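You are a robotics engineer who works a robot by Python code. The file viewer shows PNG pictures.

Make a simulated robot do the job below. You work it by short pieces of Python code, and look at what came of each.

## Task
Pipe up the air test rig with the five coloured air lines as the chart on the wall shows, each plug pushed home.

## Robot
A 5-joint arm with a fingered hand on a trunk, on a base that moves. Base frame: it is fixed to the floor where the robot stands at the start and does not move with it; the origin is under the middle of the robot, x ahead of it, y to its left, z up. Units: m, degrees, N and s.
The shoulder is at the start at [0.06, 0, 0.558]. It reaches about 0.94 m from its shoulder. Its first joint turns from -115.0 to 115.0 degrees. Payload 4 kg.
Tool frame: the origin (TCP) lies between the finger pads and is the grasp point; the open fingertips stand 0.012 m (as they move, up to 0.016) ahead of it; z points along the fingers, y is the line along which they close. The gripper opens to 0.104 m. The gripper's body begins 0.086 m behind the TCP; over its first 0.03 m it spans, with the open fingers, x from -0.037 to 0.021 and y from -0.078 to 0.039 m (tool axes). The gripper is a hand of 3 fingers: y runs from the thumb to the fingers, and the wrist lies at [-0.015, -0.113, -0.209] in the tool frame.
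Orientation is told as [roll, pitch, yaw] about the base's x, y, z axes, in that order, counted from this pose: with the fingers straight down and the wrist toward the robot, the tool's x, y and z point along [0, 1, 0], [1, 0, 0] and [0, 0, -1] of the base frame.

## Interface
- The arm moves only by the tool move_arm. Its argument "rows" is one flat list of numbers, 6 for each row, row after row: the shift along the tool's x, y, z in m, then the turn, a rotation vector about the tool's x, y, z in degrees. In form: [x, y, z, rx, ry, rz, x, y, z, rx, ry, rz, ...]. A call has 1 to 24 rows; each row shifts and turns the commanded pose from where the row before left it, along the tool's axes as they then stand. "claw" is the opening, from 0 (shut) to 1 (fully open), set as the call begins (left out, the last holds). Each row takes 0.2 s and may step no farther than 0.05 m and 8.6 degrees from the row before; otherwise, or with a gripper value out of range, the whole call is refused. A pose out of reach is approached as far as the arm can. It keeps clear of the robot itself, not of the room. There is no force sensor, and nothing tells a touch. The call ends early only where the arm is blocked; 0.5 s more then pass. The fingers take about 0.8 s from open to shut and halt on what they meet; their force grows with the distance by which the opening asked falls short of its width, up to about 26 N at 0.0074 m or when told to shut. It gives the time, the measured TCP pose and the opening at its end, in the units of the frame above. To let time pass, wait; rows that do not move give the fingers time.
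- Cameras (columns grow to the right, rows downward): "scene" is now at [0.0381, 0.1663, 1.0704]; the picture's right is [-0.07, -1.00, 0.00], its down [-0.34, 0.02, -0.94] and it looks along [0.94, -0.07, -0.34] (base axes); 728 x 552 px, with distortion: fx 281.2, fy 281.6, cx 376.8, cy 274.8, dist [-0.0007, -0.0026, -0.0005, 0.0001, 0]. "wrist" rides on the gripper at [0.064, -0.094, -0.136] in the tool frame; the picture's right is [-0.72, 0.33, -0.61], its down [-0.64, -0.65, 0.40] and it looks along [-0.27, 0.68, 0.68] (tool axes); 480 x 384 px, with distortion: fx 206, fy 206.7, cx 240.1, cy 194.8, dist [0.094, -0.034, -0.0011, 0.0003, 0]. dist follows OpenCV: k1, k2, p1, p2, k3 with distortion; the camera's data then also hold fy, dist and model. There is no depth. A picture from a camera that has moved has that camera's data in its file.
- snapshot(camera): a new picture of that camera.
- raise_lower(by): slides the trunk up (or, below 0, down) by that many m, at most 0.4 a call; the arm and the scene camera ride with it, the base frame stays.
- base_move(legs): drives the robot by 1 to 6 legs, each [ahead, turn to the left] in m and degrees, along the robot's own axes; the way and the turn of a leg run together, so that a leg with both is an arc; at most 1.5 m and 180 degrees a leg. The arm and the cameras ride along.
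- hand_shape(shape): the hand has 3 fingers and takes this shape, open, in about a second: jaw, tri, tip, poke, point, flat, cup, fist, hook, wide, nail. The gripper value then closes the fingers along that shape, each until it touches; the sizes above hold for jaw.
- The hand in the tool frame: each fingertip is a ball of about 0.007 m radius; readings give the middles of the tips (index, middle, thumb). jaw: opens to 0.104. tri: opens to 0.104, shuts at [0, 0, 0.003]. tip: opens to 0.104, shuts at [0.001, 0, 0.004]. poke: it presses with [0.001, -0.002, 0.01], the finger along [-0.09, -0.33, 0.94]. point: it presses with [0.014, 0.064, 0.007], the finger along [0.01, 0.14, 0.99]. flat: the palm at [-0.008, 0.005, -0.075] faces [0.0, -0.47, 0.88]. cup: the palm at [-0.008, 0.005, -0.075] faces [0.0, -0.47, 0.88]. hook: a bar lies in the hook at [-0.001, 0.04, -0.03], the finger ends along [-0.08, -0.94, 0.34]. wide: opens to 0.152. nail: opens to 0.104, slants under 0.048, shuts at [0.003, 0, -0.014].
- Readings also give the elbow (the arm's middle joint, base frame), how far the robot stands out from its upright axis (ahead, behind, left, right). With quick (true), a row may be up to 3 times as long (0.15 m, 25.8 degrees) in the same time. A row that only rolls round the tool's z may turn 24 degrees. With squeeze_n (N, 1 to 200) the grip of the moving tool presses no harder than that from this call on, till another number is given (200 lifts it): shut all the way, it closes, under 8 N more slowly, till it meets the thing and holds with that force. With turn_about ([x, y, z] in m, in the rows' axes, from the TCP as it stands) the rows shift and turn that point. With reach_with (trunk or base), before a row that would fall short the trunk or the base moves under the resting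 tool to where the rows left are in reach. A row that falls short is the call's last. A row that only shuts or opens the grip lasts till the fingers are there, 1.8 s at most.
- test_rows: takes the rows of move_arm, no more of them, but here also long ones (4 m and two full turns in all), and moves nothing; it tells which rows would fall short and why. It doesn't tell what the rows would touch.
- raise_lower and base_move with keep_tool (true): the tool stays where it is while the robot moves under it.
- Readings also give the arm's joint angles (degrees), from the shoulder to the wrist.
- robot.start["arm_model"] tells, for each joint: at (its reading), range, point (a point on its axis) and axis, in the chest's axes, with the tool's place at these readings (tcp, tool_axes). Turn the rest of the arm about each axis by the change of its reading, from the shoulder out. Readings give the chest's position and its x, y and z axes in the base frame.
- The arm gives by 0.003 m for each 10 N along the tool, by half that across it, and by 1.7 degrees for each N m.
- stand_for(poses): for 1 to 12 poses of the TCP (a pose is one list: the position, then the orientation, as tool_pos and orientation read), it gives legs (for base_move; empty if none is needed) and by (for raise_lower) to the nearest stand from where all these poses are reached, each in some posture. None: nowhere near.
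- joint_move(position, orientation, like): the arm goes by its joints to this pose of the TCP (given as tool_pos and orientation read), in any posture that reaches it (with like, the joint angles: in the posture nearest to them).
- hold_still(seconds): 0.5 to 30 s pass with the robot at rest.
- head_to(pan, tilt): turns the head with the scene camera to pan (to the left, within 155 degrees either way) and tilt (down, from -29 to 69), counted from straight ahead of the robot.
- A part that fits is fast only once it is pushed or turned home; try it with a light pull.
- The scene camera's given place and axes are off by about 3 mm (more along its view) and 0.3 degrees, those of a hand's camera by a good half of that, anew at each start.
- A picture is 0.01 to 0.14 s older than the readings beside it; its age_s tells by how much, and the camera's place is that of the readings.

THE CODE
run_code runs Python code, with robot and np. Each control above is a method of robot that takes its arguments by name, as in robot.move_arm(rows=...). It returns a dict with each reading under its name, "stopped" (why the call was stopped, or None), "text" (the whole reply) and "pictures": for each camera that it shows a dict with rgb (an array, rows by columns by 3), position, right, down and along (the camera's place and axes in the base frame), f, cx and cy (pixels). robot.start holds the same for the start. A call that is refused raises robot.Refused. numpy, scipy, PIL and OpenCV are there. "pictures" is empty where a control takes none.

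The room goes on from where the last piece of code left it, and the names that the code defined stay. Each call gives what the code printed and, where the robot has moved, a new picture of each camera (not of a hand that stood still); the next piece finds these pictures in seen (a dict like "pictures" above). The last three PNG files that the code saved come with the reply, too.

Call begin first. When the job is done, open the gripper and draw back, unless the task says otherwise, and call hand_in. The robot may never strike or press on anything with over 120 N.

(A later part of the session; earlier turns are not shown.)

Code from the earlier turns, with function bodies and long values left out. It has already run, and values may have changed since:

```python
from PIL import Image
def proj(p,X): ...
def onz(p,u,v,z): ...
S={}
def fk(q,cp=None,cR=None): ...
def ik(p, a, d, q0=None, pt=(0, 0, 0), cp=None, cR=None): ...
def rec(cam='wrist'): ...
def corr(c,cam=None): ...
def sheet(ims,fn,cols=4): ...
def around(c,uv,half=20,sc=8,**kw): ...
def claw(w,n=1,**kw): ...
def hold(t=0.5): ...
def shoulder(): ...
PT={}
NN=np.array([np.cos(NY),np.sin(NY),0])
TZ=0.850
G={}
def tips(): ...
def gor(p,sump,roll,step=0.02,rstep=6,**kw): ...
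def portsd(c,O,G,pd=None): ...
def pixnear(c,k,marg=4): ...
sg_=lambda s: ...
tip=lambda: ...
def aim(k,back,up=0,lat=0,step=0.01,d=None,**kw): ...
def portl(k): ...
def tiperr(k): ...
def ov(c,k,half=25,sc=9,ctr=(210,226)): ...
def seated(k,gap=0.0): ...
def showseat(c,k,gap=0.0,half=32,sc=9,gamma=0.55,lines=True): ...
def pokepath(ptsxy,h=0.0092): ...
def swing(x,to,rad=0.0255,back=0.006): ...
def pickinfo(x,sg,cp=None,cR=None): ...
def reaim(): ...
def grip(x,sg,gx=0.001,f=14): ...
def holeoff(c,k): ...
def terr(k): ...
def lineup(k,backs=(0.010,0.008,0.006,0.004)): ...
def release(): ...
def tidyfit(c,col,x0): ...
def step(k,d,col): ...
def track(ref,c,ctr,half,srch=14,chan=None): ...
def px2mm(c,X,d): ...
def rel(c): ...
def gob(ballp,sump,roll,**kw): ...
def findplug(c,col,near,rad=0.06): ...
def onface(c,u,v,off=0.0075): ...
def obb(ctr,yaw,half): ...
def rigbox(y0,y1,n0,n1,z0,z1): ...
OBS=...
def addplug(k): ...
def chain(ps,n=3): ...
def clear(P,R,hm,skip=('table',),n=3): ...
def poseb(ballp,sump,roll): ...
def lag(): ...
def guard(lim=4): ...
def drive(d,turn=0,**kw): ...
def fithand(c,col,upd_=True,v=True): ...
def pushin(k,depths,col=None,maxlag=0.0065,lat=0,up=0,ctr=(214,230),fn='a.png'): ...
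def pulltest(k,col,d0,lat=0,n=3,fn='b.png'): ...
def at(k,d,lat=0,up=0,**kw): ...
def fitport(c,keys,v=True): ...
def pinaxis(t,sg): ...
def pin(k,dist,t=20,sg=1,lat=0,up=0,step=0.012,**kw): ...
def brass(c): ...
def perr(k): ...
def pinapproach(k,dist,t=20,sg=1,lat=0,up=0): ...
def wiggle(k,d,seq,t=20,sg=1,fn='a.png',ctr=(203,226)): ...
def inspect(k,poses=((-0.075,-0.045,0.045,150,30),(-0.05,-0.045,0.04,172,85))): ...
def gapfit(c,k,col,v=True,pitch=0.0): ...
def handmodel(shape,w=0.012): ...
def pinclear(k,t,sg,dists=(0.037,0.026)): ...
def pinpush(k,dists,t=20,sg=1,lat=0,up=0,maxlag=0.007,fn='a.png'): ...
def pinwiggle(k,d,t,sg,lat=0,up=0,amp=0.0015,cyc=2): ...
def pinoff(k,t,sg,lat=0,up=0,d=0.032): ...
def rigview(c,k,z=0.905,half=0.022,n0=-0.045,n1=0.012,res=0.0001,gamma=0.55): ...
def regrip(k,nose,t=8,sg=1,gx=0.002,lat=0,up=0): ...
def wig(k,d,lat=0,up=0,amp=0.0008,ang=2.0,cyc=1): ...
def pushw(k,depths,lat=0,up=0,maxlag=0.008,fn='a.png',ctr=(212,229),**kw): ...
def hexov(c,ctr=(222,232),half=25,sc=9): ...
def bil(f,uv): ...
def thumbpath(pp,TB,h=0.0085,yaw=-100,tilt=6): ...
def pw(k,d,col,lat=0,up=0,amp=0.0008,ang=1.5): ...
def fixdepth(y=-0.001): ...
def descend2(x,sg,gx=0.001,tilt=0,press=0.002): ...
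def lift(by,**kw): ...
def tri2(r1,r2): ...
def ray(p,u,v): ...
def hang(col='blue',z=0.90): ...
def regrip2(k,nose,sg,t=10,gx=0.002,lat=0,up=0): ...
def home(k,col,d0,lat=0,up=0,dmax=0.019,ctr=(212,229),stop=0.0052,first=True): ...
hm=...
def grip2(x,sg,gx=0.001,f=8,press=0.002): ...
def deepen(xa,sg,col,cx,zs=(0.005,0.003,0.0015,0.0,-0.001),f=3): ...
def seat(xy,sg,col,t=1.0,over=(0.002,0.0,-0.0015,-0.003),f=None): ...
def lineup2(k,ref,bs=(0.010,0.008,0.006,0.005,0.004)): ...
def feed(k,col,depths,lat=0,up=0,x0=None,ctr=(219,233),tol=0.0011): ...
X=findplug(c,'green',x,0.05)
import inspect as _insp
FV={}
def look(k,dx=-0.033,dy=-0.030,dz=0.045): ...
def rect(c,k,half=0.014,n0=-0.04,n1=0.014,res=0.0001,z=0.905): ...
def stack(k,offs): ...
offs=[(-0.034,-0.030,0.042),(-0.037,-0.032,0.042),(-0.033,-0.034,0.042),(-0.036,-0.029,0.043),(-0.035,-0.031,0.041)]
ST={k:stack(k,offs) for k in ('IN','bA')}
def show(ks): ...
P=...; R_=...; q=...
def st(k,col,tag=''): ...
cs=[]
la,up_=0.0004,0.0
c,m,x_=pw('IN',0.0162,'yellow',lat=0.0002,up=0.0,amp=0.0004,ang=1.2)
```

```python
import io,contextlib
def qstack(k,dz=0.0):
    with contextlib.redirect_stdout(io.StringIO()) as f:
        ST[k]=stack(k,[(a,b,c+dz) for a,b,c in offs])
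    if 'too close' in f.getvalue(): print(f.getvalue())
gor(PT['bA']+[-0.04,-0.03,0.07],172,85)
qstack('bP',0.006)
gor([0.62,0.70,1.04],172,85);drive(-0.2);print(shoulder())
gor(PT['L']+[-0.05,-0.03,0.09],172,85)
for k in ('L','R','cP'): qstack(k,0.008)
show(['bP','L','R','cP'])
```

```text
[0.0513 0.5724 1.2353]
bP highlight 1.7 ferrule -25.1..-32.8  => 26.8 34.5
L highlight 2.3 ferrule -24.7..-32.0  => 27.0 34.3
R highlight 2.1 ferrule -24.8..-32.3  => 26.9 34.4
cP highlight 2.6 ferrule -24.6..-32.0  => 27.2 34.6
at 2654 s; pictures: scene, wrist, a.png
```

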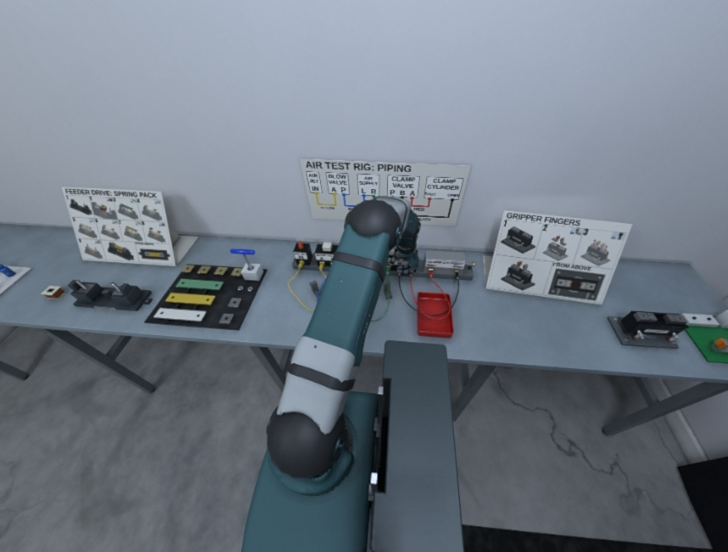

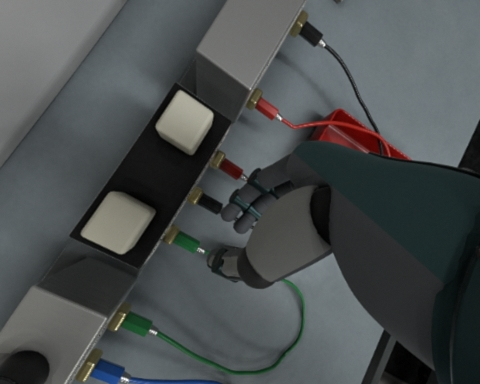

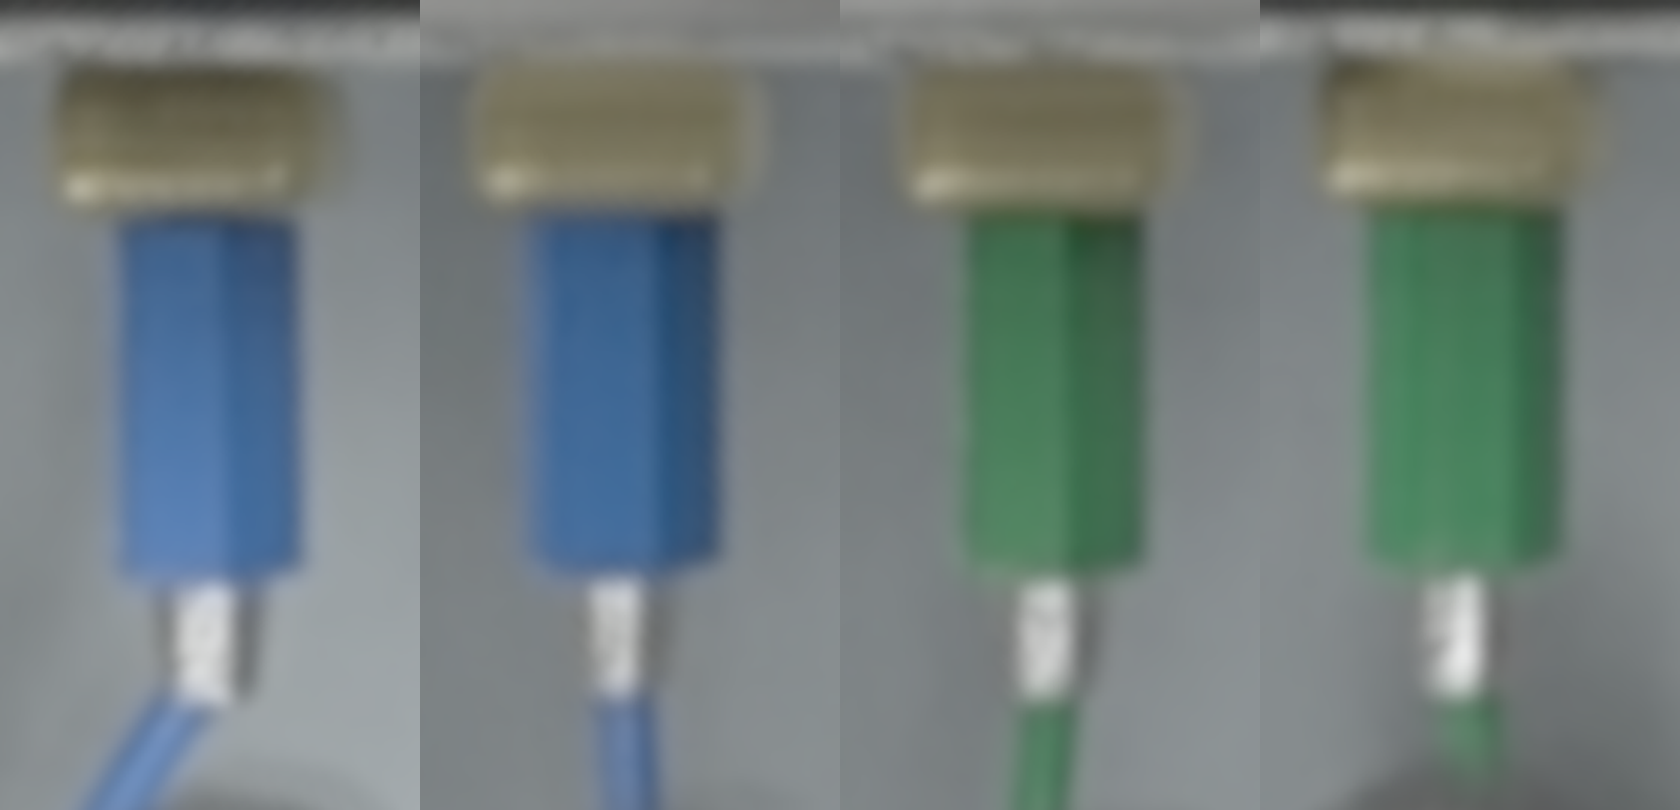

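```python
gor([0.62,0.52,1.04],172,85);drive(-0.22);print(shoulder())
gor(PT['cB']+[-0.05,-0.03,0.09],172,85)
for k in ('cB','cA','SHUT','OPEN'): qstack(k,0.014)
show(['cB','cA','SHUT','OPEN'])
```

```text
[0.0623 0.3564 1.2361]
cB highlight 2.7 ferrule -24.5..-32.4  => 27.2 35.1
cA highlight 2.9 ferrule -24.4..-32.2  => 27.3 35.1
SHUT highlight 2.8 ferrule -24.4..-32.2  => 27.2 35.0
OPEN highlight 3.5 ferrule -24.2..-31.6  => 27.7 35.1
at 2685 s; pictures: scene, wrist, a.png
```

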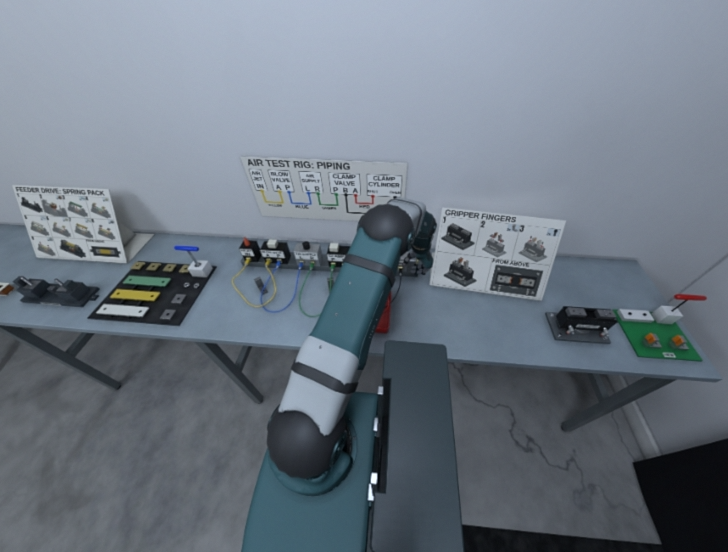

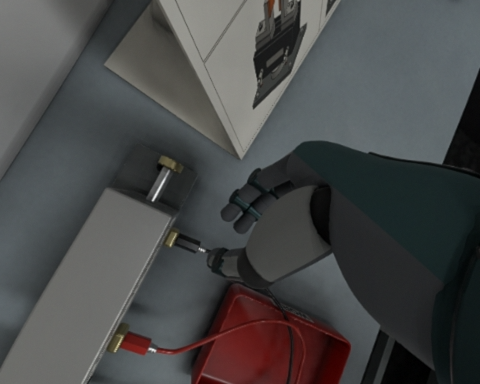

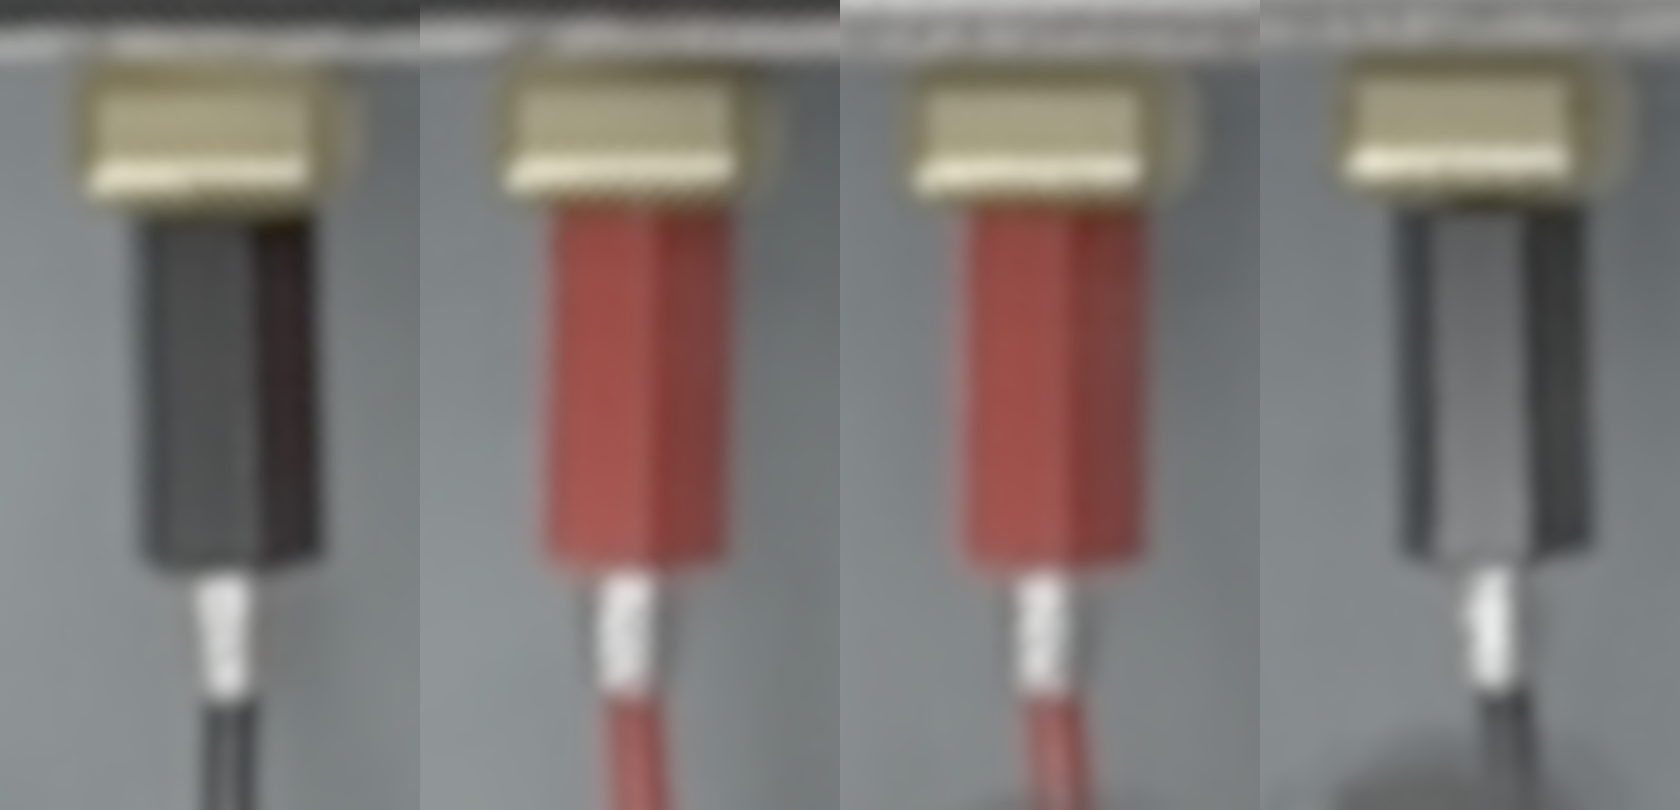

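```python
c=FV['OPEN']
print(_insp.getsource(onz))
for uv in ((242,158),(106,64),(300,75)): print(uv,onz(c,uv,TZ))
G['a']=pinaxis(10,1);G['c']=np.array([0.0028,-0.001,0.0036])
q,e=ik(PT['OPEN']+NN*0.011,G['a'],NN,S['q'],tip());P,R_,_=fk(q);hm=handmodel('tri',0.024);X=P+hm[:,:3]@R_.T
print(q,clear(P,R_,hm,n=6));print('min y',(X[:,1]-hm[:,3]).min(),X[np.argmin(X[:,1]-hm[:,3])])
Xn=S['p']+hm[:,:3]@S['R'].T;print('now min y',(Xn[:,1]-hm[:,3]).min())
```

```text
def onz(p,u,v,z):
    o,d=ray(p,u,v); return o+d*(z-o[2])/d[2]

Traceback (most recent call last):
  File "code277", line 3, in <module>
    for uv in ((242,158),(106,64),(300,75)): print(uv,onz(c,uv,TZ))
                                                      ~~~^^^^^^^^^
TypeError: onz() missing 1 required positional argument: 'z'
at 2685 s; pictures: none, as the robot has not moved
```

```python
for uv in ((242,158),(106,64),(300,75)): print(uv,onz(c,*uv,TZ))
G['a']=pinaxis(10,1);G['c']=np.array([0.0028,-0.001,0.0036])
q,e=ik(PT['OPEN']+NN*0.011,G['a'],NN,S['q'],tip());P,R_,_=fk(q);hm=handmodel('tri',0.024);X=P+hm[:,:3]@R_.T
print(q,clear(P,R_,hm,n=6));print('min y',(X[:,1]-hm[:,3]).min(),X[np.argmin(X[:,1]-hm[:,3])])
Xn=S['p']+hm[:,:3]@S['R'].T;print('now min y',(Xn[:,1]-hm[:,3]).min())
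```

```text
(242, 158) [0.7011 0.1213 0.85  ]
(106, 64) [0.8943 0.1122 0.85  ]
(300, 75) [ 0.6853 -0.027   0.85  ]
[105.8626  64.8419   0.      66.0181   0.      40.4804  80.121 ] [('plugOPEN', 1.6), ('portOPEN', 3.0), ('blocks', 5.3), ('rail', 13.5), ('portSHUT', 70.7), ('plugSHUT', 71.0)]
min y 0.16410269191521326 [0.691  0.1841 0.9695]
now min y 0.13567341965574986
at 2685 s; pictures: none, as the robot has not moved
```

```python
claw(0.022)
regrip('OPEN',0.0080,t=10,sg=1,gx=0.0028,lat=0.0002)
la,up_=0.0002,-0.0002
at('OPEN',0.0078,la,up_);m,cm=terr('OPEN');print((1000*m).round(1));c=S['c']
sheet([rigview(c,'OPEN',gamma=0.5),hexov(c,half=25,sc=10,ctr=(218,232))],'a.png',3)
```

```text
[('portOPEN', 4.8), ('blocks', 8.3), ('rail', 15.2)]
bias [[2.4, -0.6, 1.6], [-0.1, -1.7, 1.8], [-0.8, -2.3, 0.8], [0.6, -2.0, 1.5]]
[7.7 1.6 0.9]
at 2692 s; pictures: scene, wrist, a.png
```

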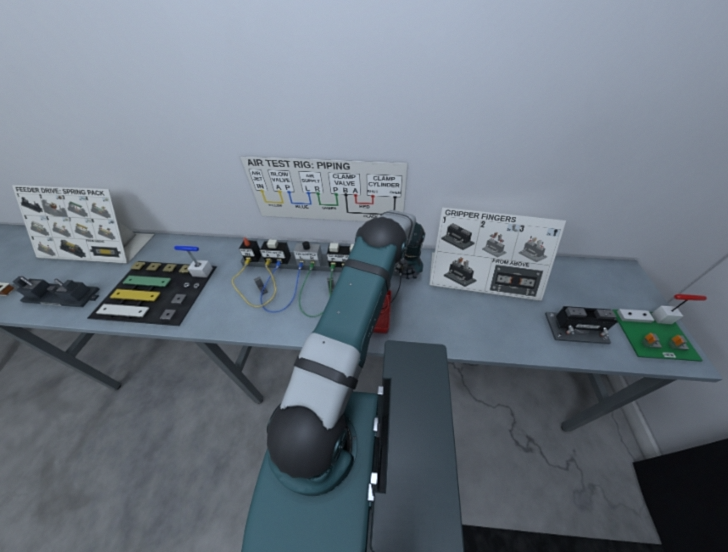

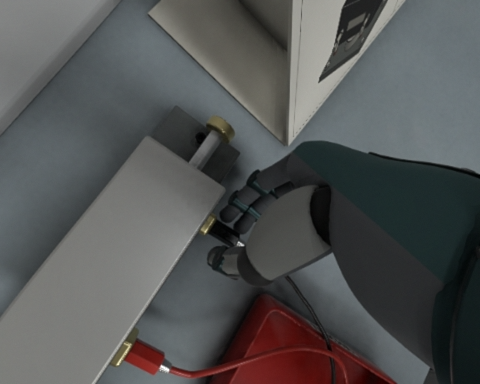

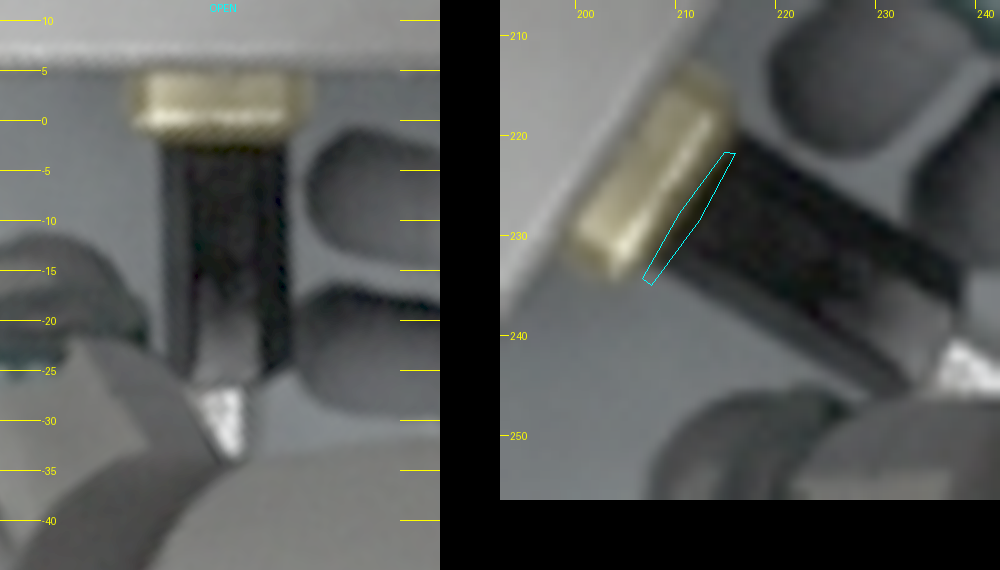

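```python
def st2(k,tag):
    m,cm=terr(k);print(tag,(1000*m).round(1),end=' ');tips();return S['c'],m
la,up_=-0.0022,-0.0004;cs=[]
at('OPEN',0.0064,la,up_);c,m=st2('OPEN','open');cs.append(c)
claw(0,squeeze_n=6);hold();c,m=st2('OPEN','6N');cs.append(c)
sheet([rigview(c,'OPEN',gamma=0.45) for c in cs],'a.png',3)
```

```text
open [ 7.4 -1.1 -1.6] open 0.0213 [[7.2, 18.0, 3.1], [-9.6, 17.9, 4.2], [0.3, -19.2, 3.2]]
6N [ 7.2 -1.  -1.5] open 0.0082 [[8.7, 8.7, 3.5], [-7.7, 9.8, 3.0], [0.0, -15.3, 3.5]]
at 2696 s; pictures: scene, wrist, a.png
```

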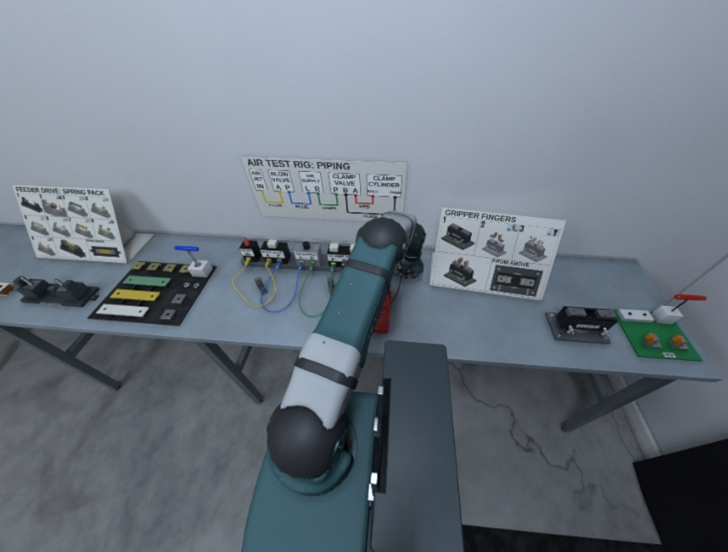

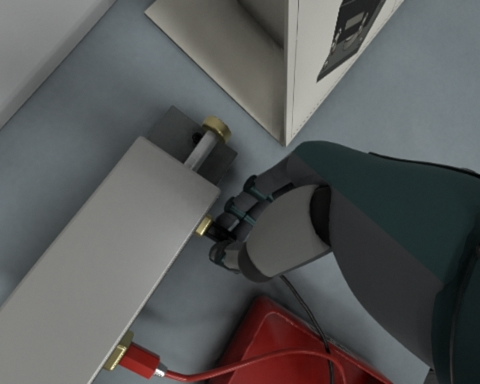

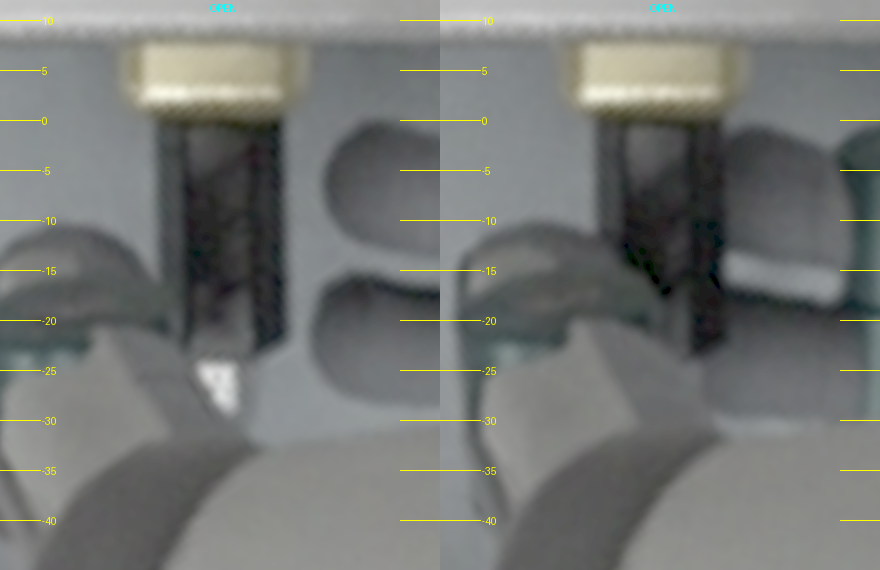

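```python
claw(0,squeeze_n=20);hold();c,m=st2('OPEN','20N');cs=[];la,up_=-0.0017,0.0
for d in (0.009,0.011,0.0125,0.014):
    at('OPEN',d,la,up_);wig('OPEN',d,la,up_,amp=0.0005,ang=1.5);c,m=st2('OPEN','want %.1f'%(1000*d));cs.append(c)
    if d-m[0]>0.0048 or abs(m[1]-la)>0.0025 or abs(m[2]-up_)>0.0028 or S['r']['opening']<0.002: break
sheet([rigview(c,'OPEN',gamma=0.45) for c in cs[-4:]],'a.png',4)
```

```text
20N [ 6.9 -0.9 -1.7] open 0.0069 [[10.4, 9.6, 4.6], [-9.5, 7.0, 3.0], [0.1, -13.1, 2.7]]
want 9.0 [ 7.5 -1.2 -1. ] open 0.0042 [[7.4, 7.7, 5.4], [-10.8, 5.3, 2.7], [-1.0, -13.7, 2.5]]
want 11.0 [ 8.6 -1.2 -1.4] open 0.0041 [[8.5, 9.2, 5.3], [-10.8, 5.3, 2.7], [-0.7, -13.4, 2.8]]
want 12.5 [ 8.4 -0.8 -0.9] open 0.0044 [[7.9, 8.0, 5.4], [-10.8, 5.3, 2.7], [-2.6, -12.6, 3.0]]
want 14.0 [ 8.2 -0.8 -2.1] open 0.0045 [[7.9, 8.0, 5.4], [-11.5, 7.3, 3.4], [-2.6, -12.6, 3.0]]
at 2711 s; pictures: scene, wrist, a.png
```

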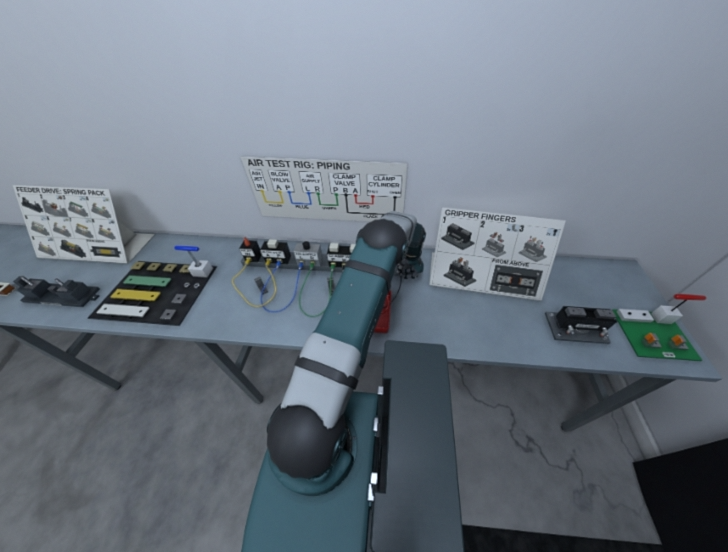

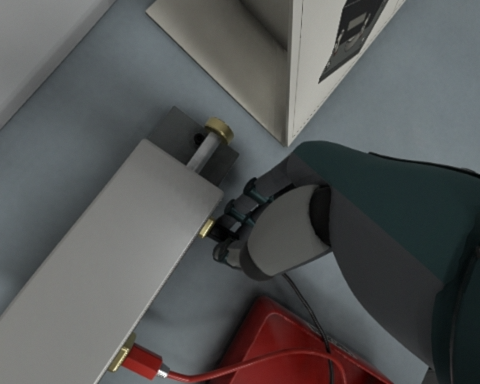

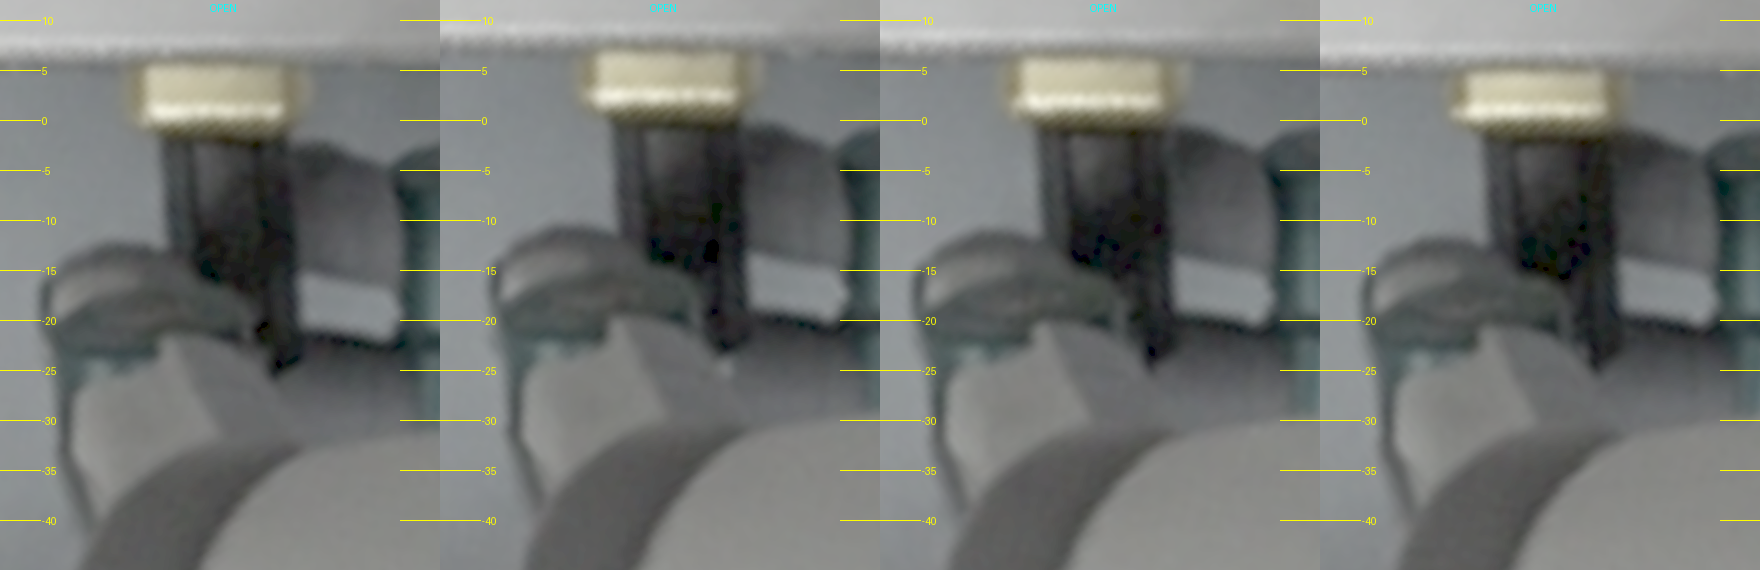

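```python
la,up_=0.0002,0.0005
at('OPEN',0.013,la,up_);wig('OPEN',0.013,la,up_,amp=0.0005,ang=1.2);c,m=st2('OPEN','straight');c1=c
at('OPEN',m[0]+0.001,la-0.0003,0.0);claw(0.024);hold();c2,m=st2('OPEN','open')
release()
ST['OPEN0']=ST['OPEN'];qstack('OPEN',0.014);show(['OPEN0','OPEN','SHUT'])
sheet([rigview(c,'OPEN',gamma=0.45) for c in (c1,c2)],'b.png',4)
```

```text
straight [ 8.9  0.4 -2. ] open 0.0041 [[8.5, 9.3, 5.3], [-11.5, 7.3, 3.4], [-0.8, -12.3, 3.0]]
open [ 9.8  1.1 -0.9] open 0.0237 [[8.5, 19.0, 4.0], [-9.3, 18.8, 4.1], [-0.3, -20.4, 3.3]]
OPEN0 highlight 3.5 ferrule -24.2..-31.6  => 27.7 35.1
OPEN highlight 2.9 ferrule -24.7..-32.0  => 27.6 34.9
SHUT highlight 2.8 ferrule -24.4..-32.2  => 27.2 35.0
at 2725 s; pictures: scene, wrist, a.png, b.png
```

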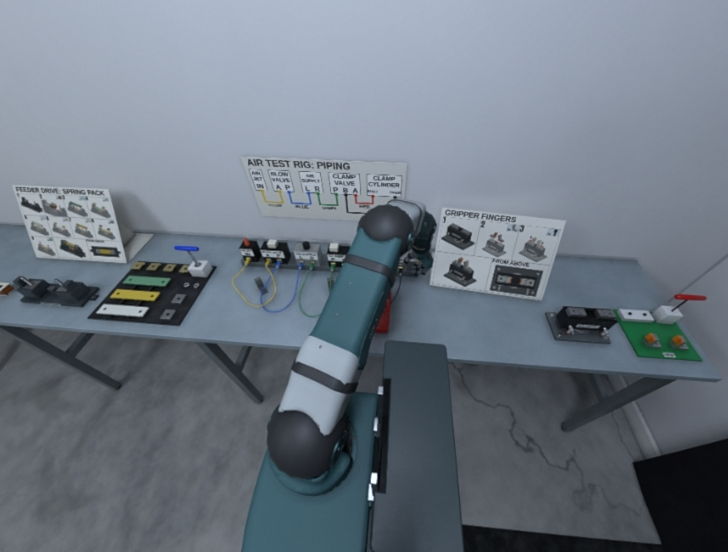

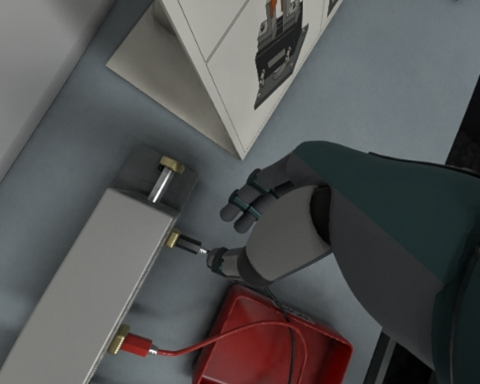

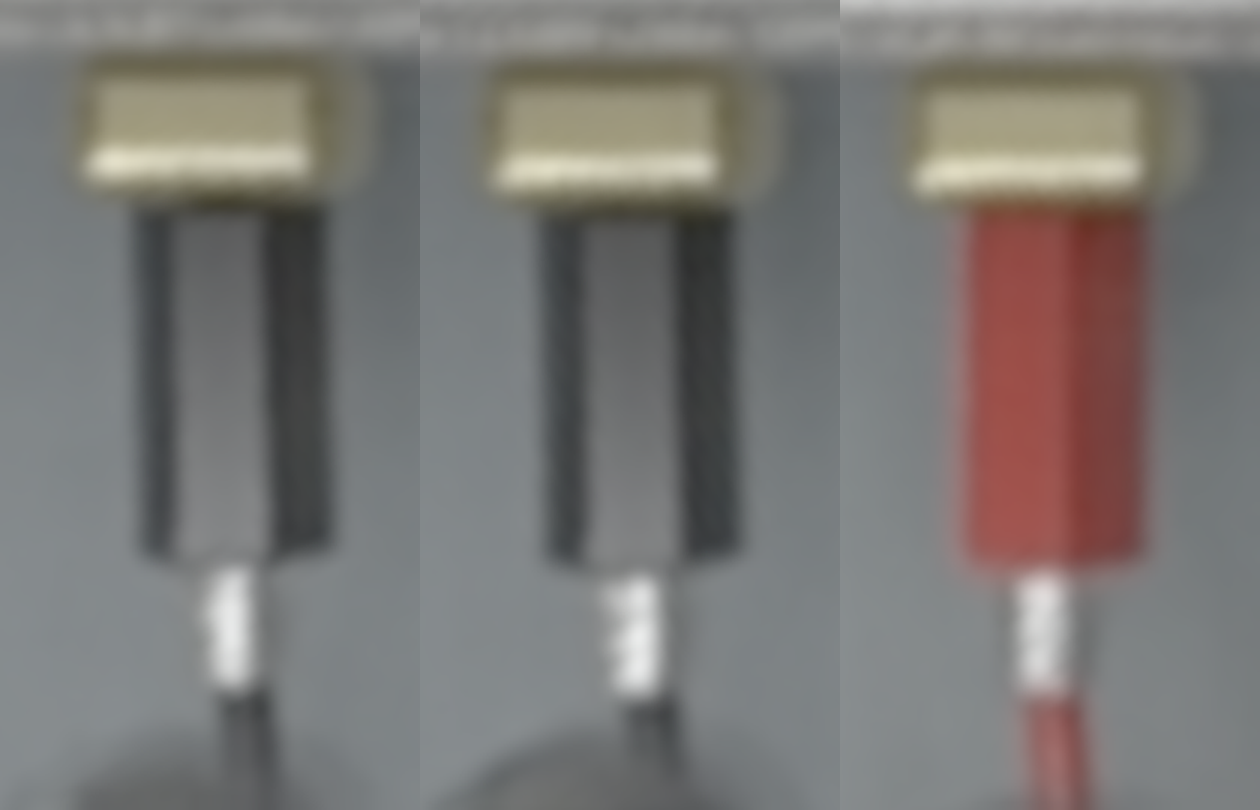

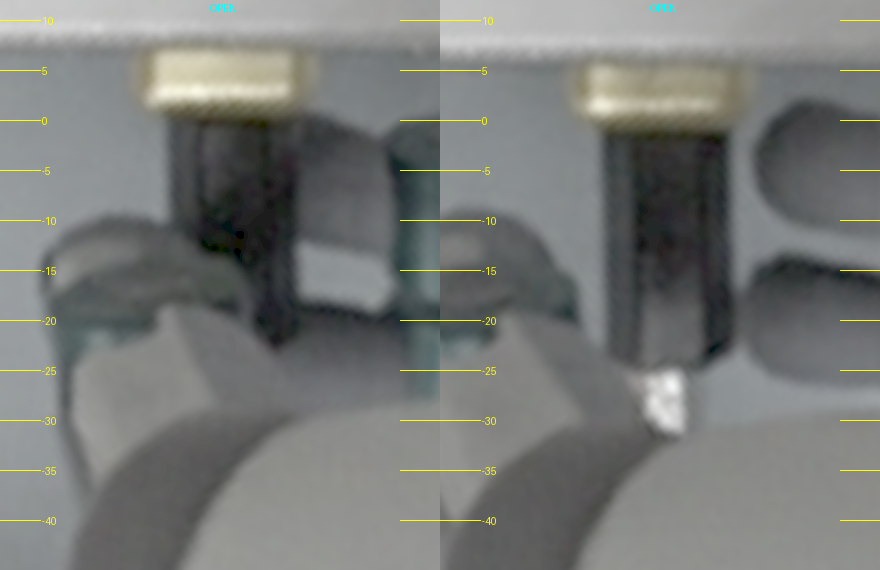

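```python
gor([0.64,0.27,1.04],172,85)
gor([0.50,0.42,1.12],172,85)
drive(0.42)
gor([0.40,0.95,1.15],172,85)
claw(0.104);robot.hold_still(seconds=3);hold()
c=rec('scene');S['last']=c
u=proj(c,PT['R']+[0,0,0.06]);print(u,shoulder(),S['p'])
im=Image.fromarray(c['rgb']);u=np.ravel(u)
im.crop((int(u[0]-125),int(u[1]-100),int(u[0]+125),int(u[1]+100))).resize((1500,1200),Image.LANCZOS).save('a.png')
```

```text
[418.8725 258.5717] [0.0425 0.767  1.2353] [0.4019 0.9494 1.1478]
at 2747 s; pictures: scene, wrist, a.png
```

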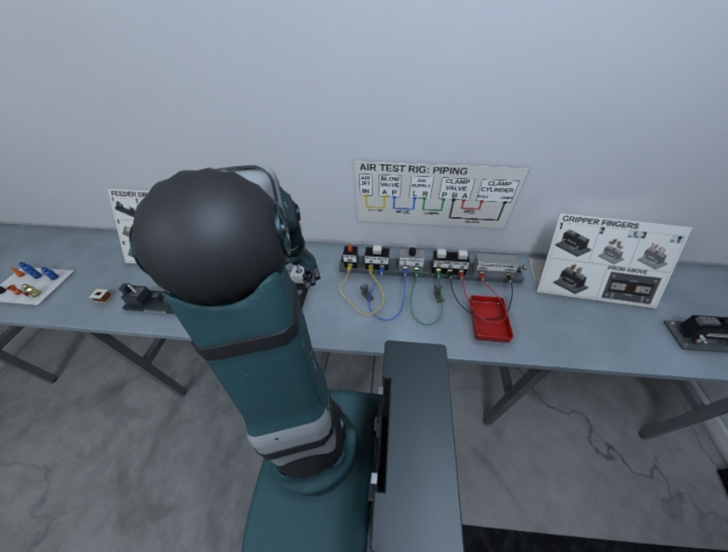

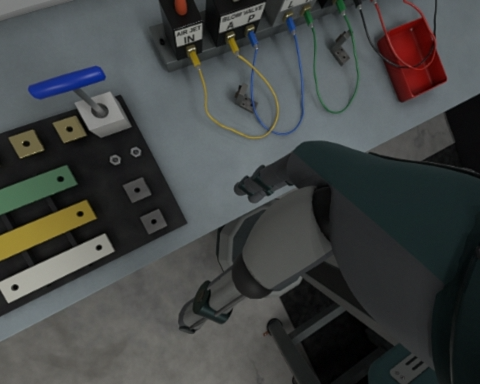

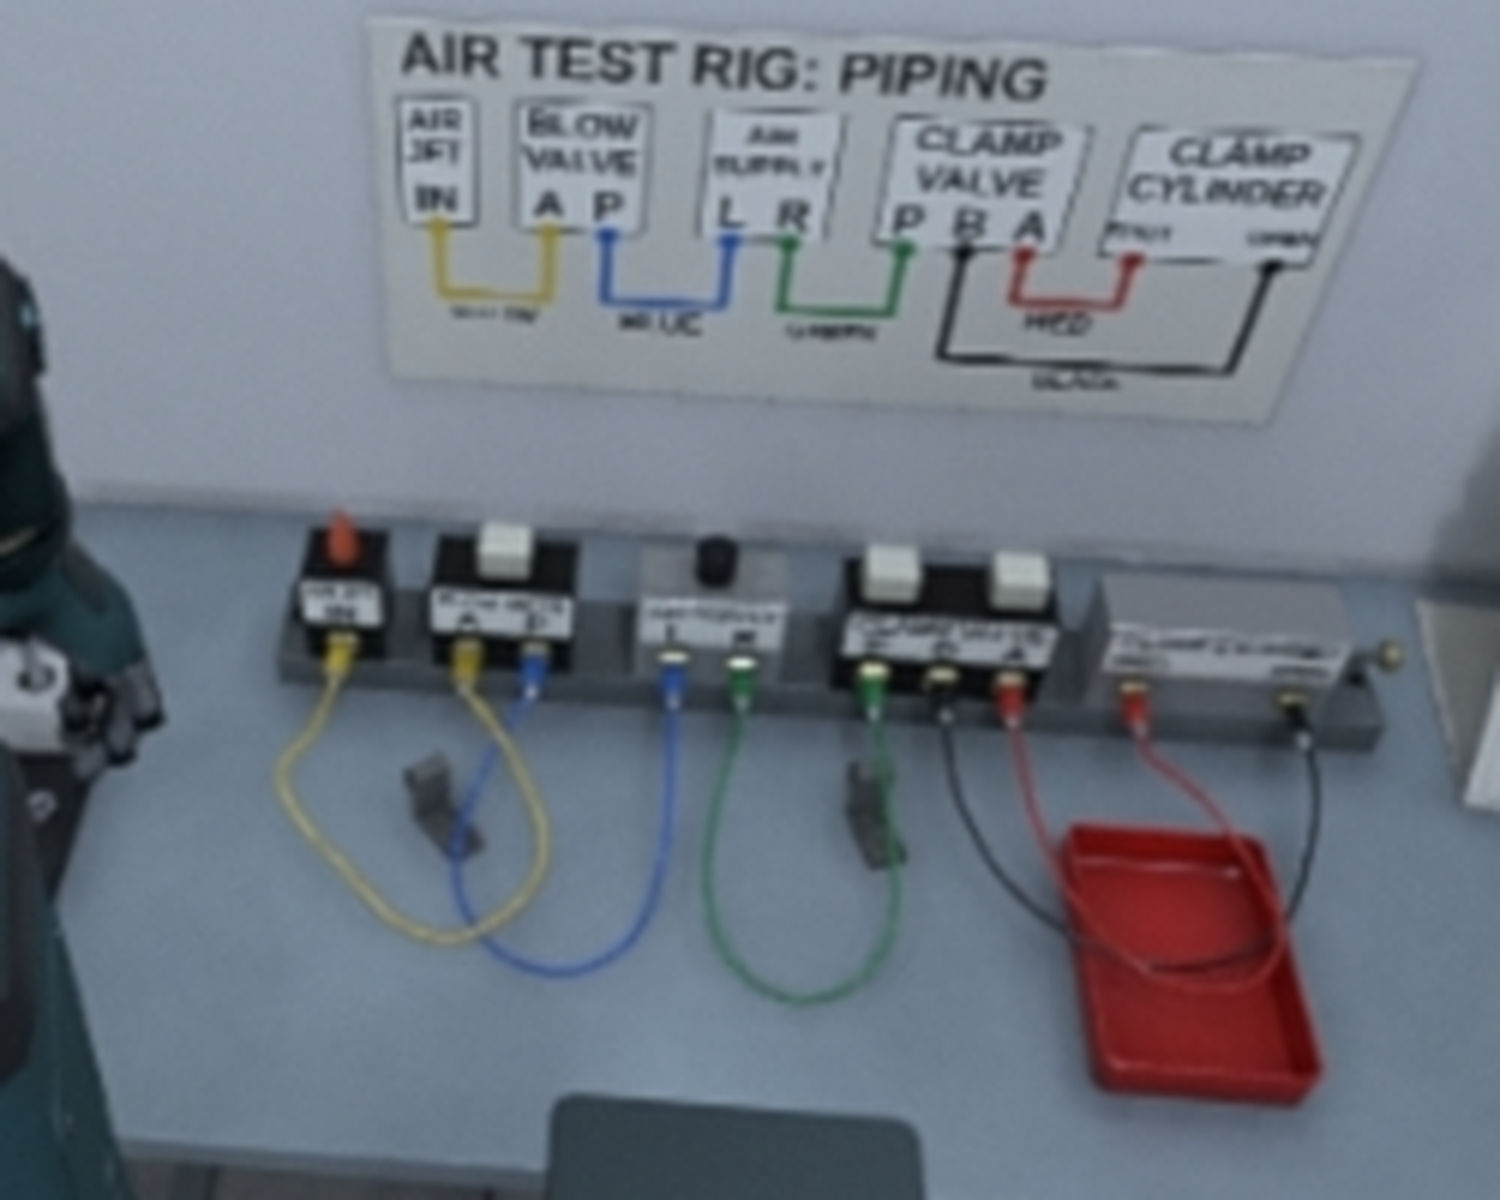

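```python
c=corr(rec());L=[]
for k in ('tray','clip1','clip1f','clip2','clip2f'):
    ct,Rb,hf=OBS[k]
    for s in (-1,1):
        P=np.array([ct+Rb@(hf*np.array([a,b,s])) for a,b in ((-1,-1),(1,-1),(1,1),(-1,1),(-1,-1))]);L.append(proj(c,P))
sheet([around(c,(265,90),70,6,gamma=0.6,lines=L),around(c,(385,70),70,6,gamma=0.6,lines=L)],'a.png',2)
print(S['r']['opening'],S['p'])
```

```text
0.0978 [0.4019 0.9494 1.1478]
at 2749 s; pictures: a.png
```

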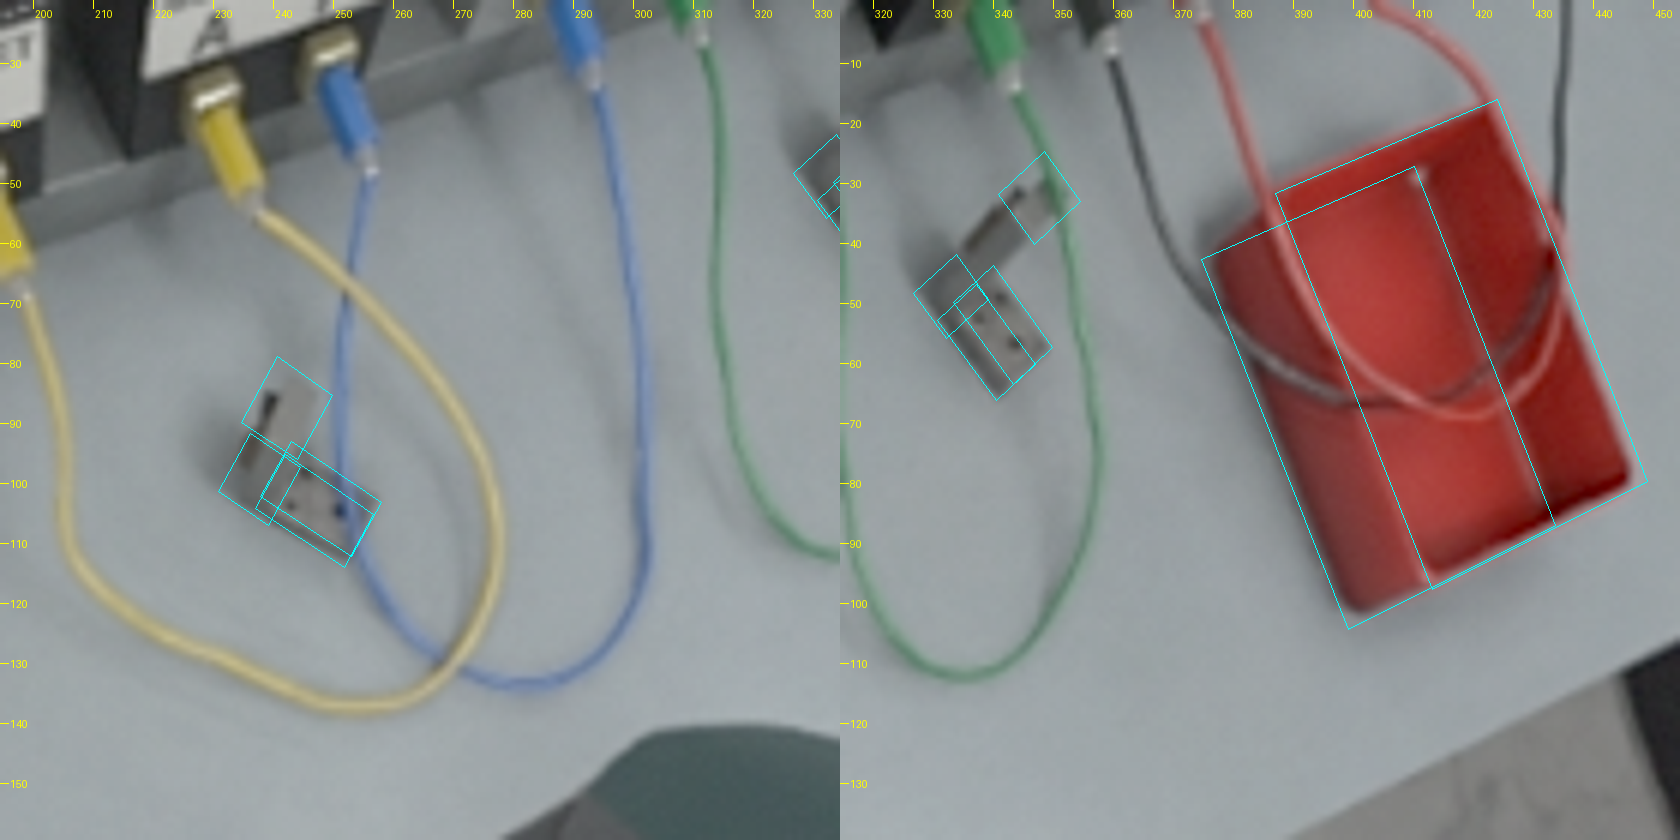

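Request:
hand_in()

```text
Handed in.
```

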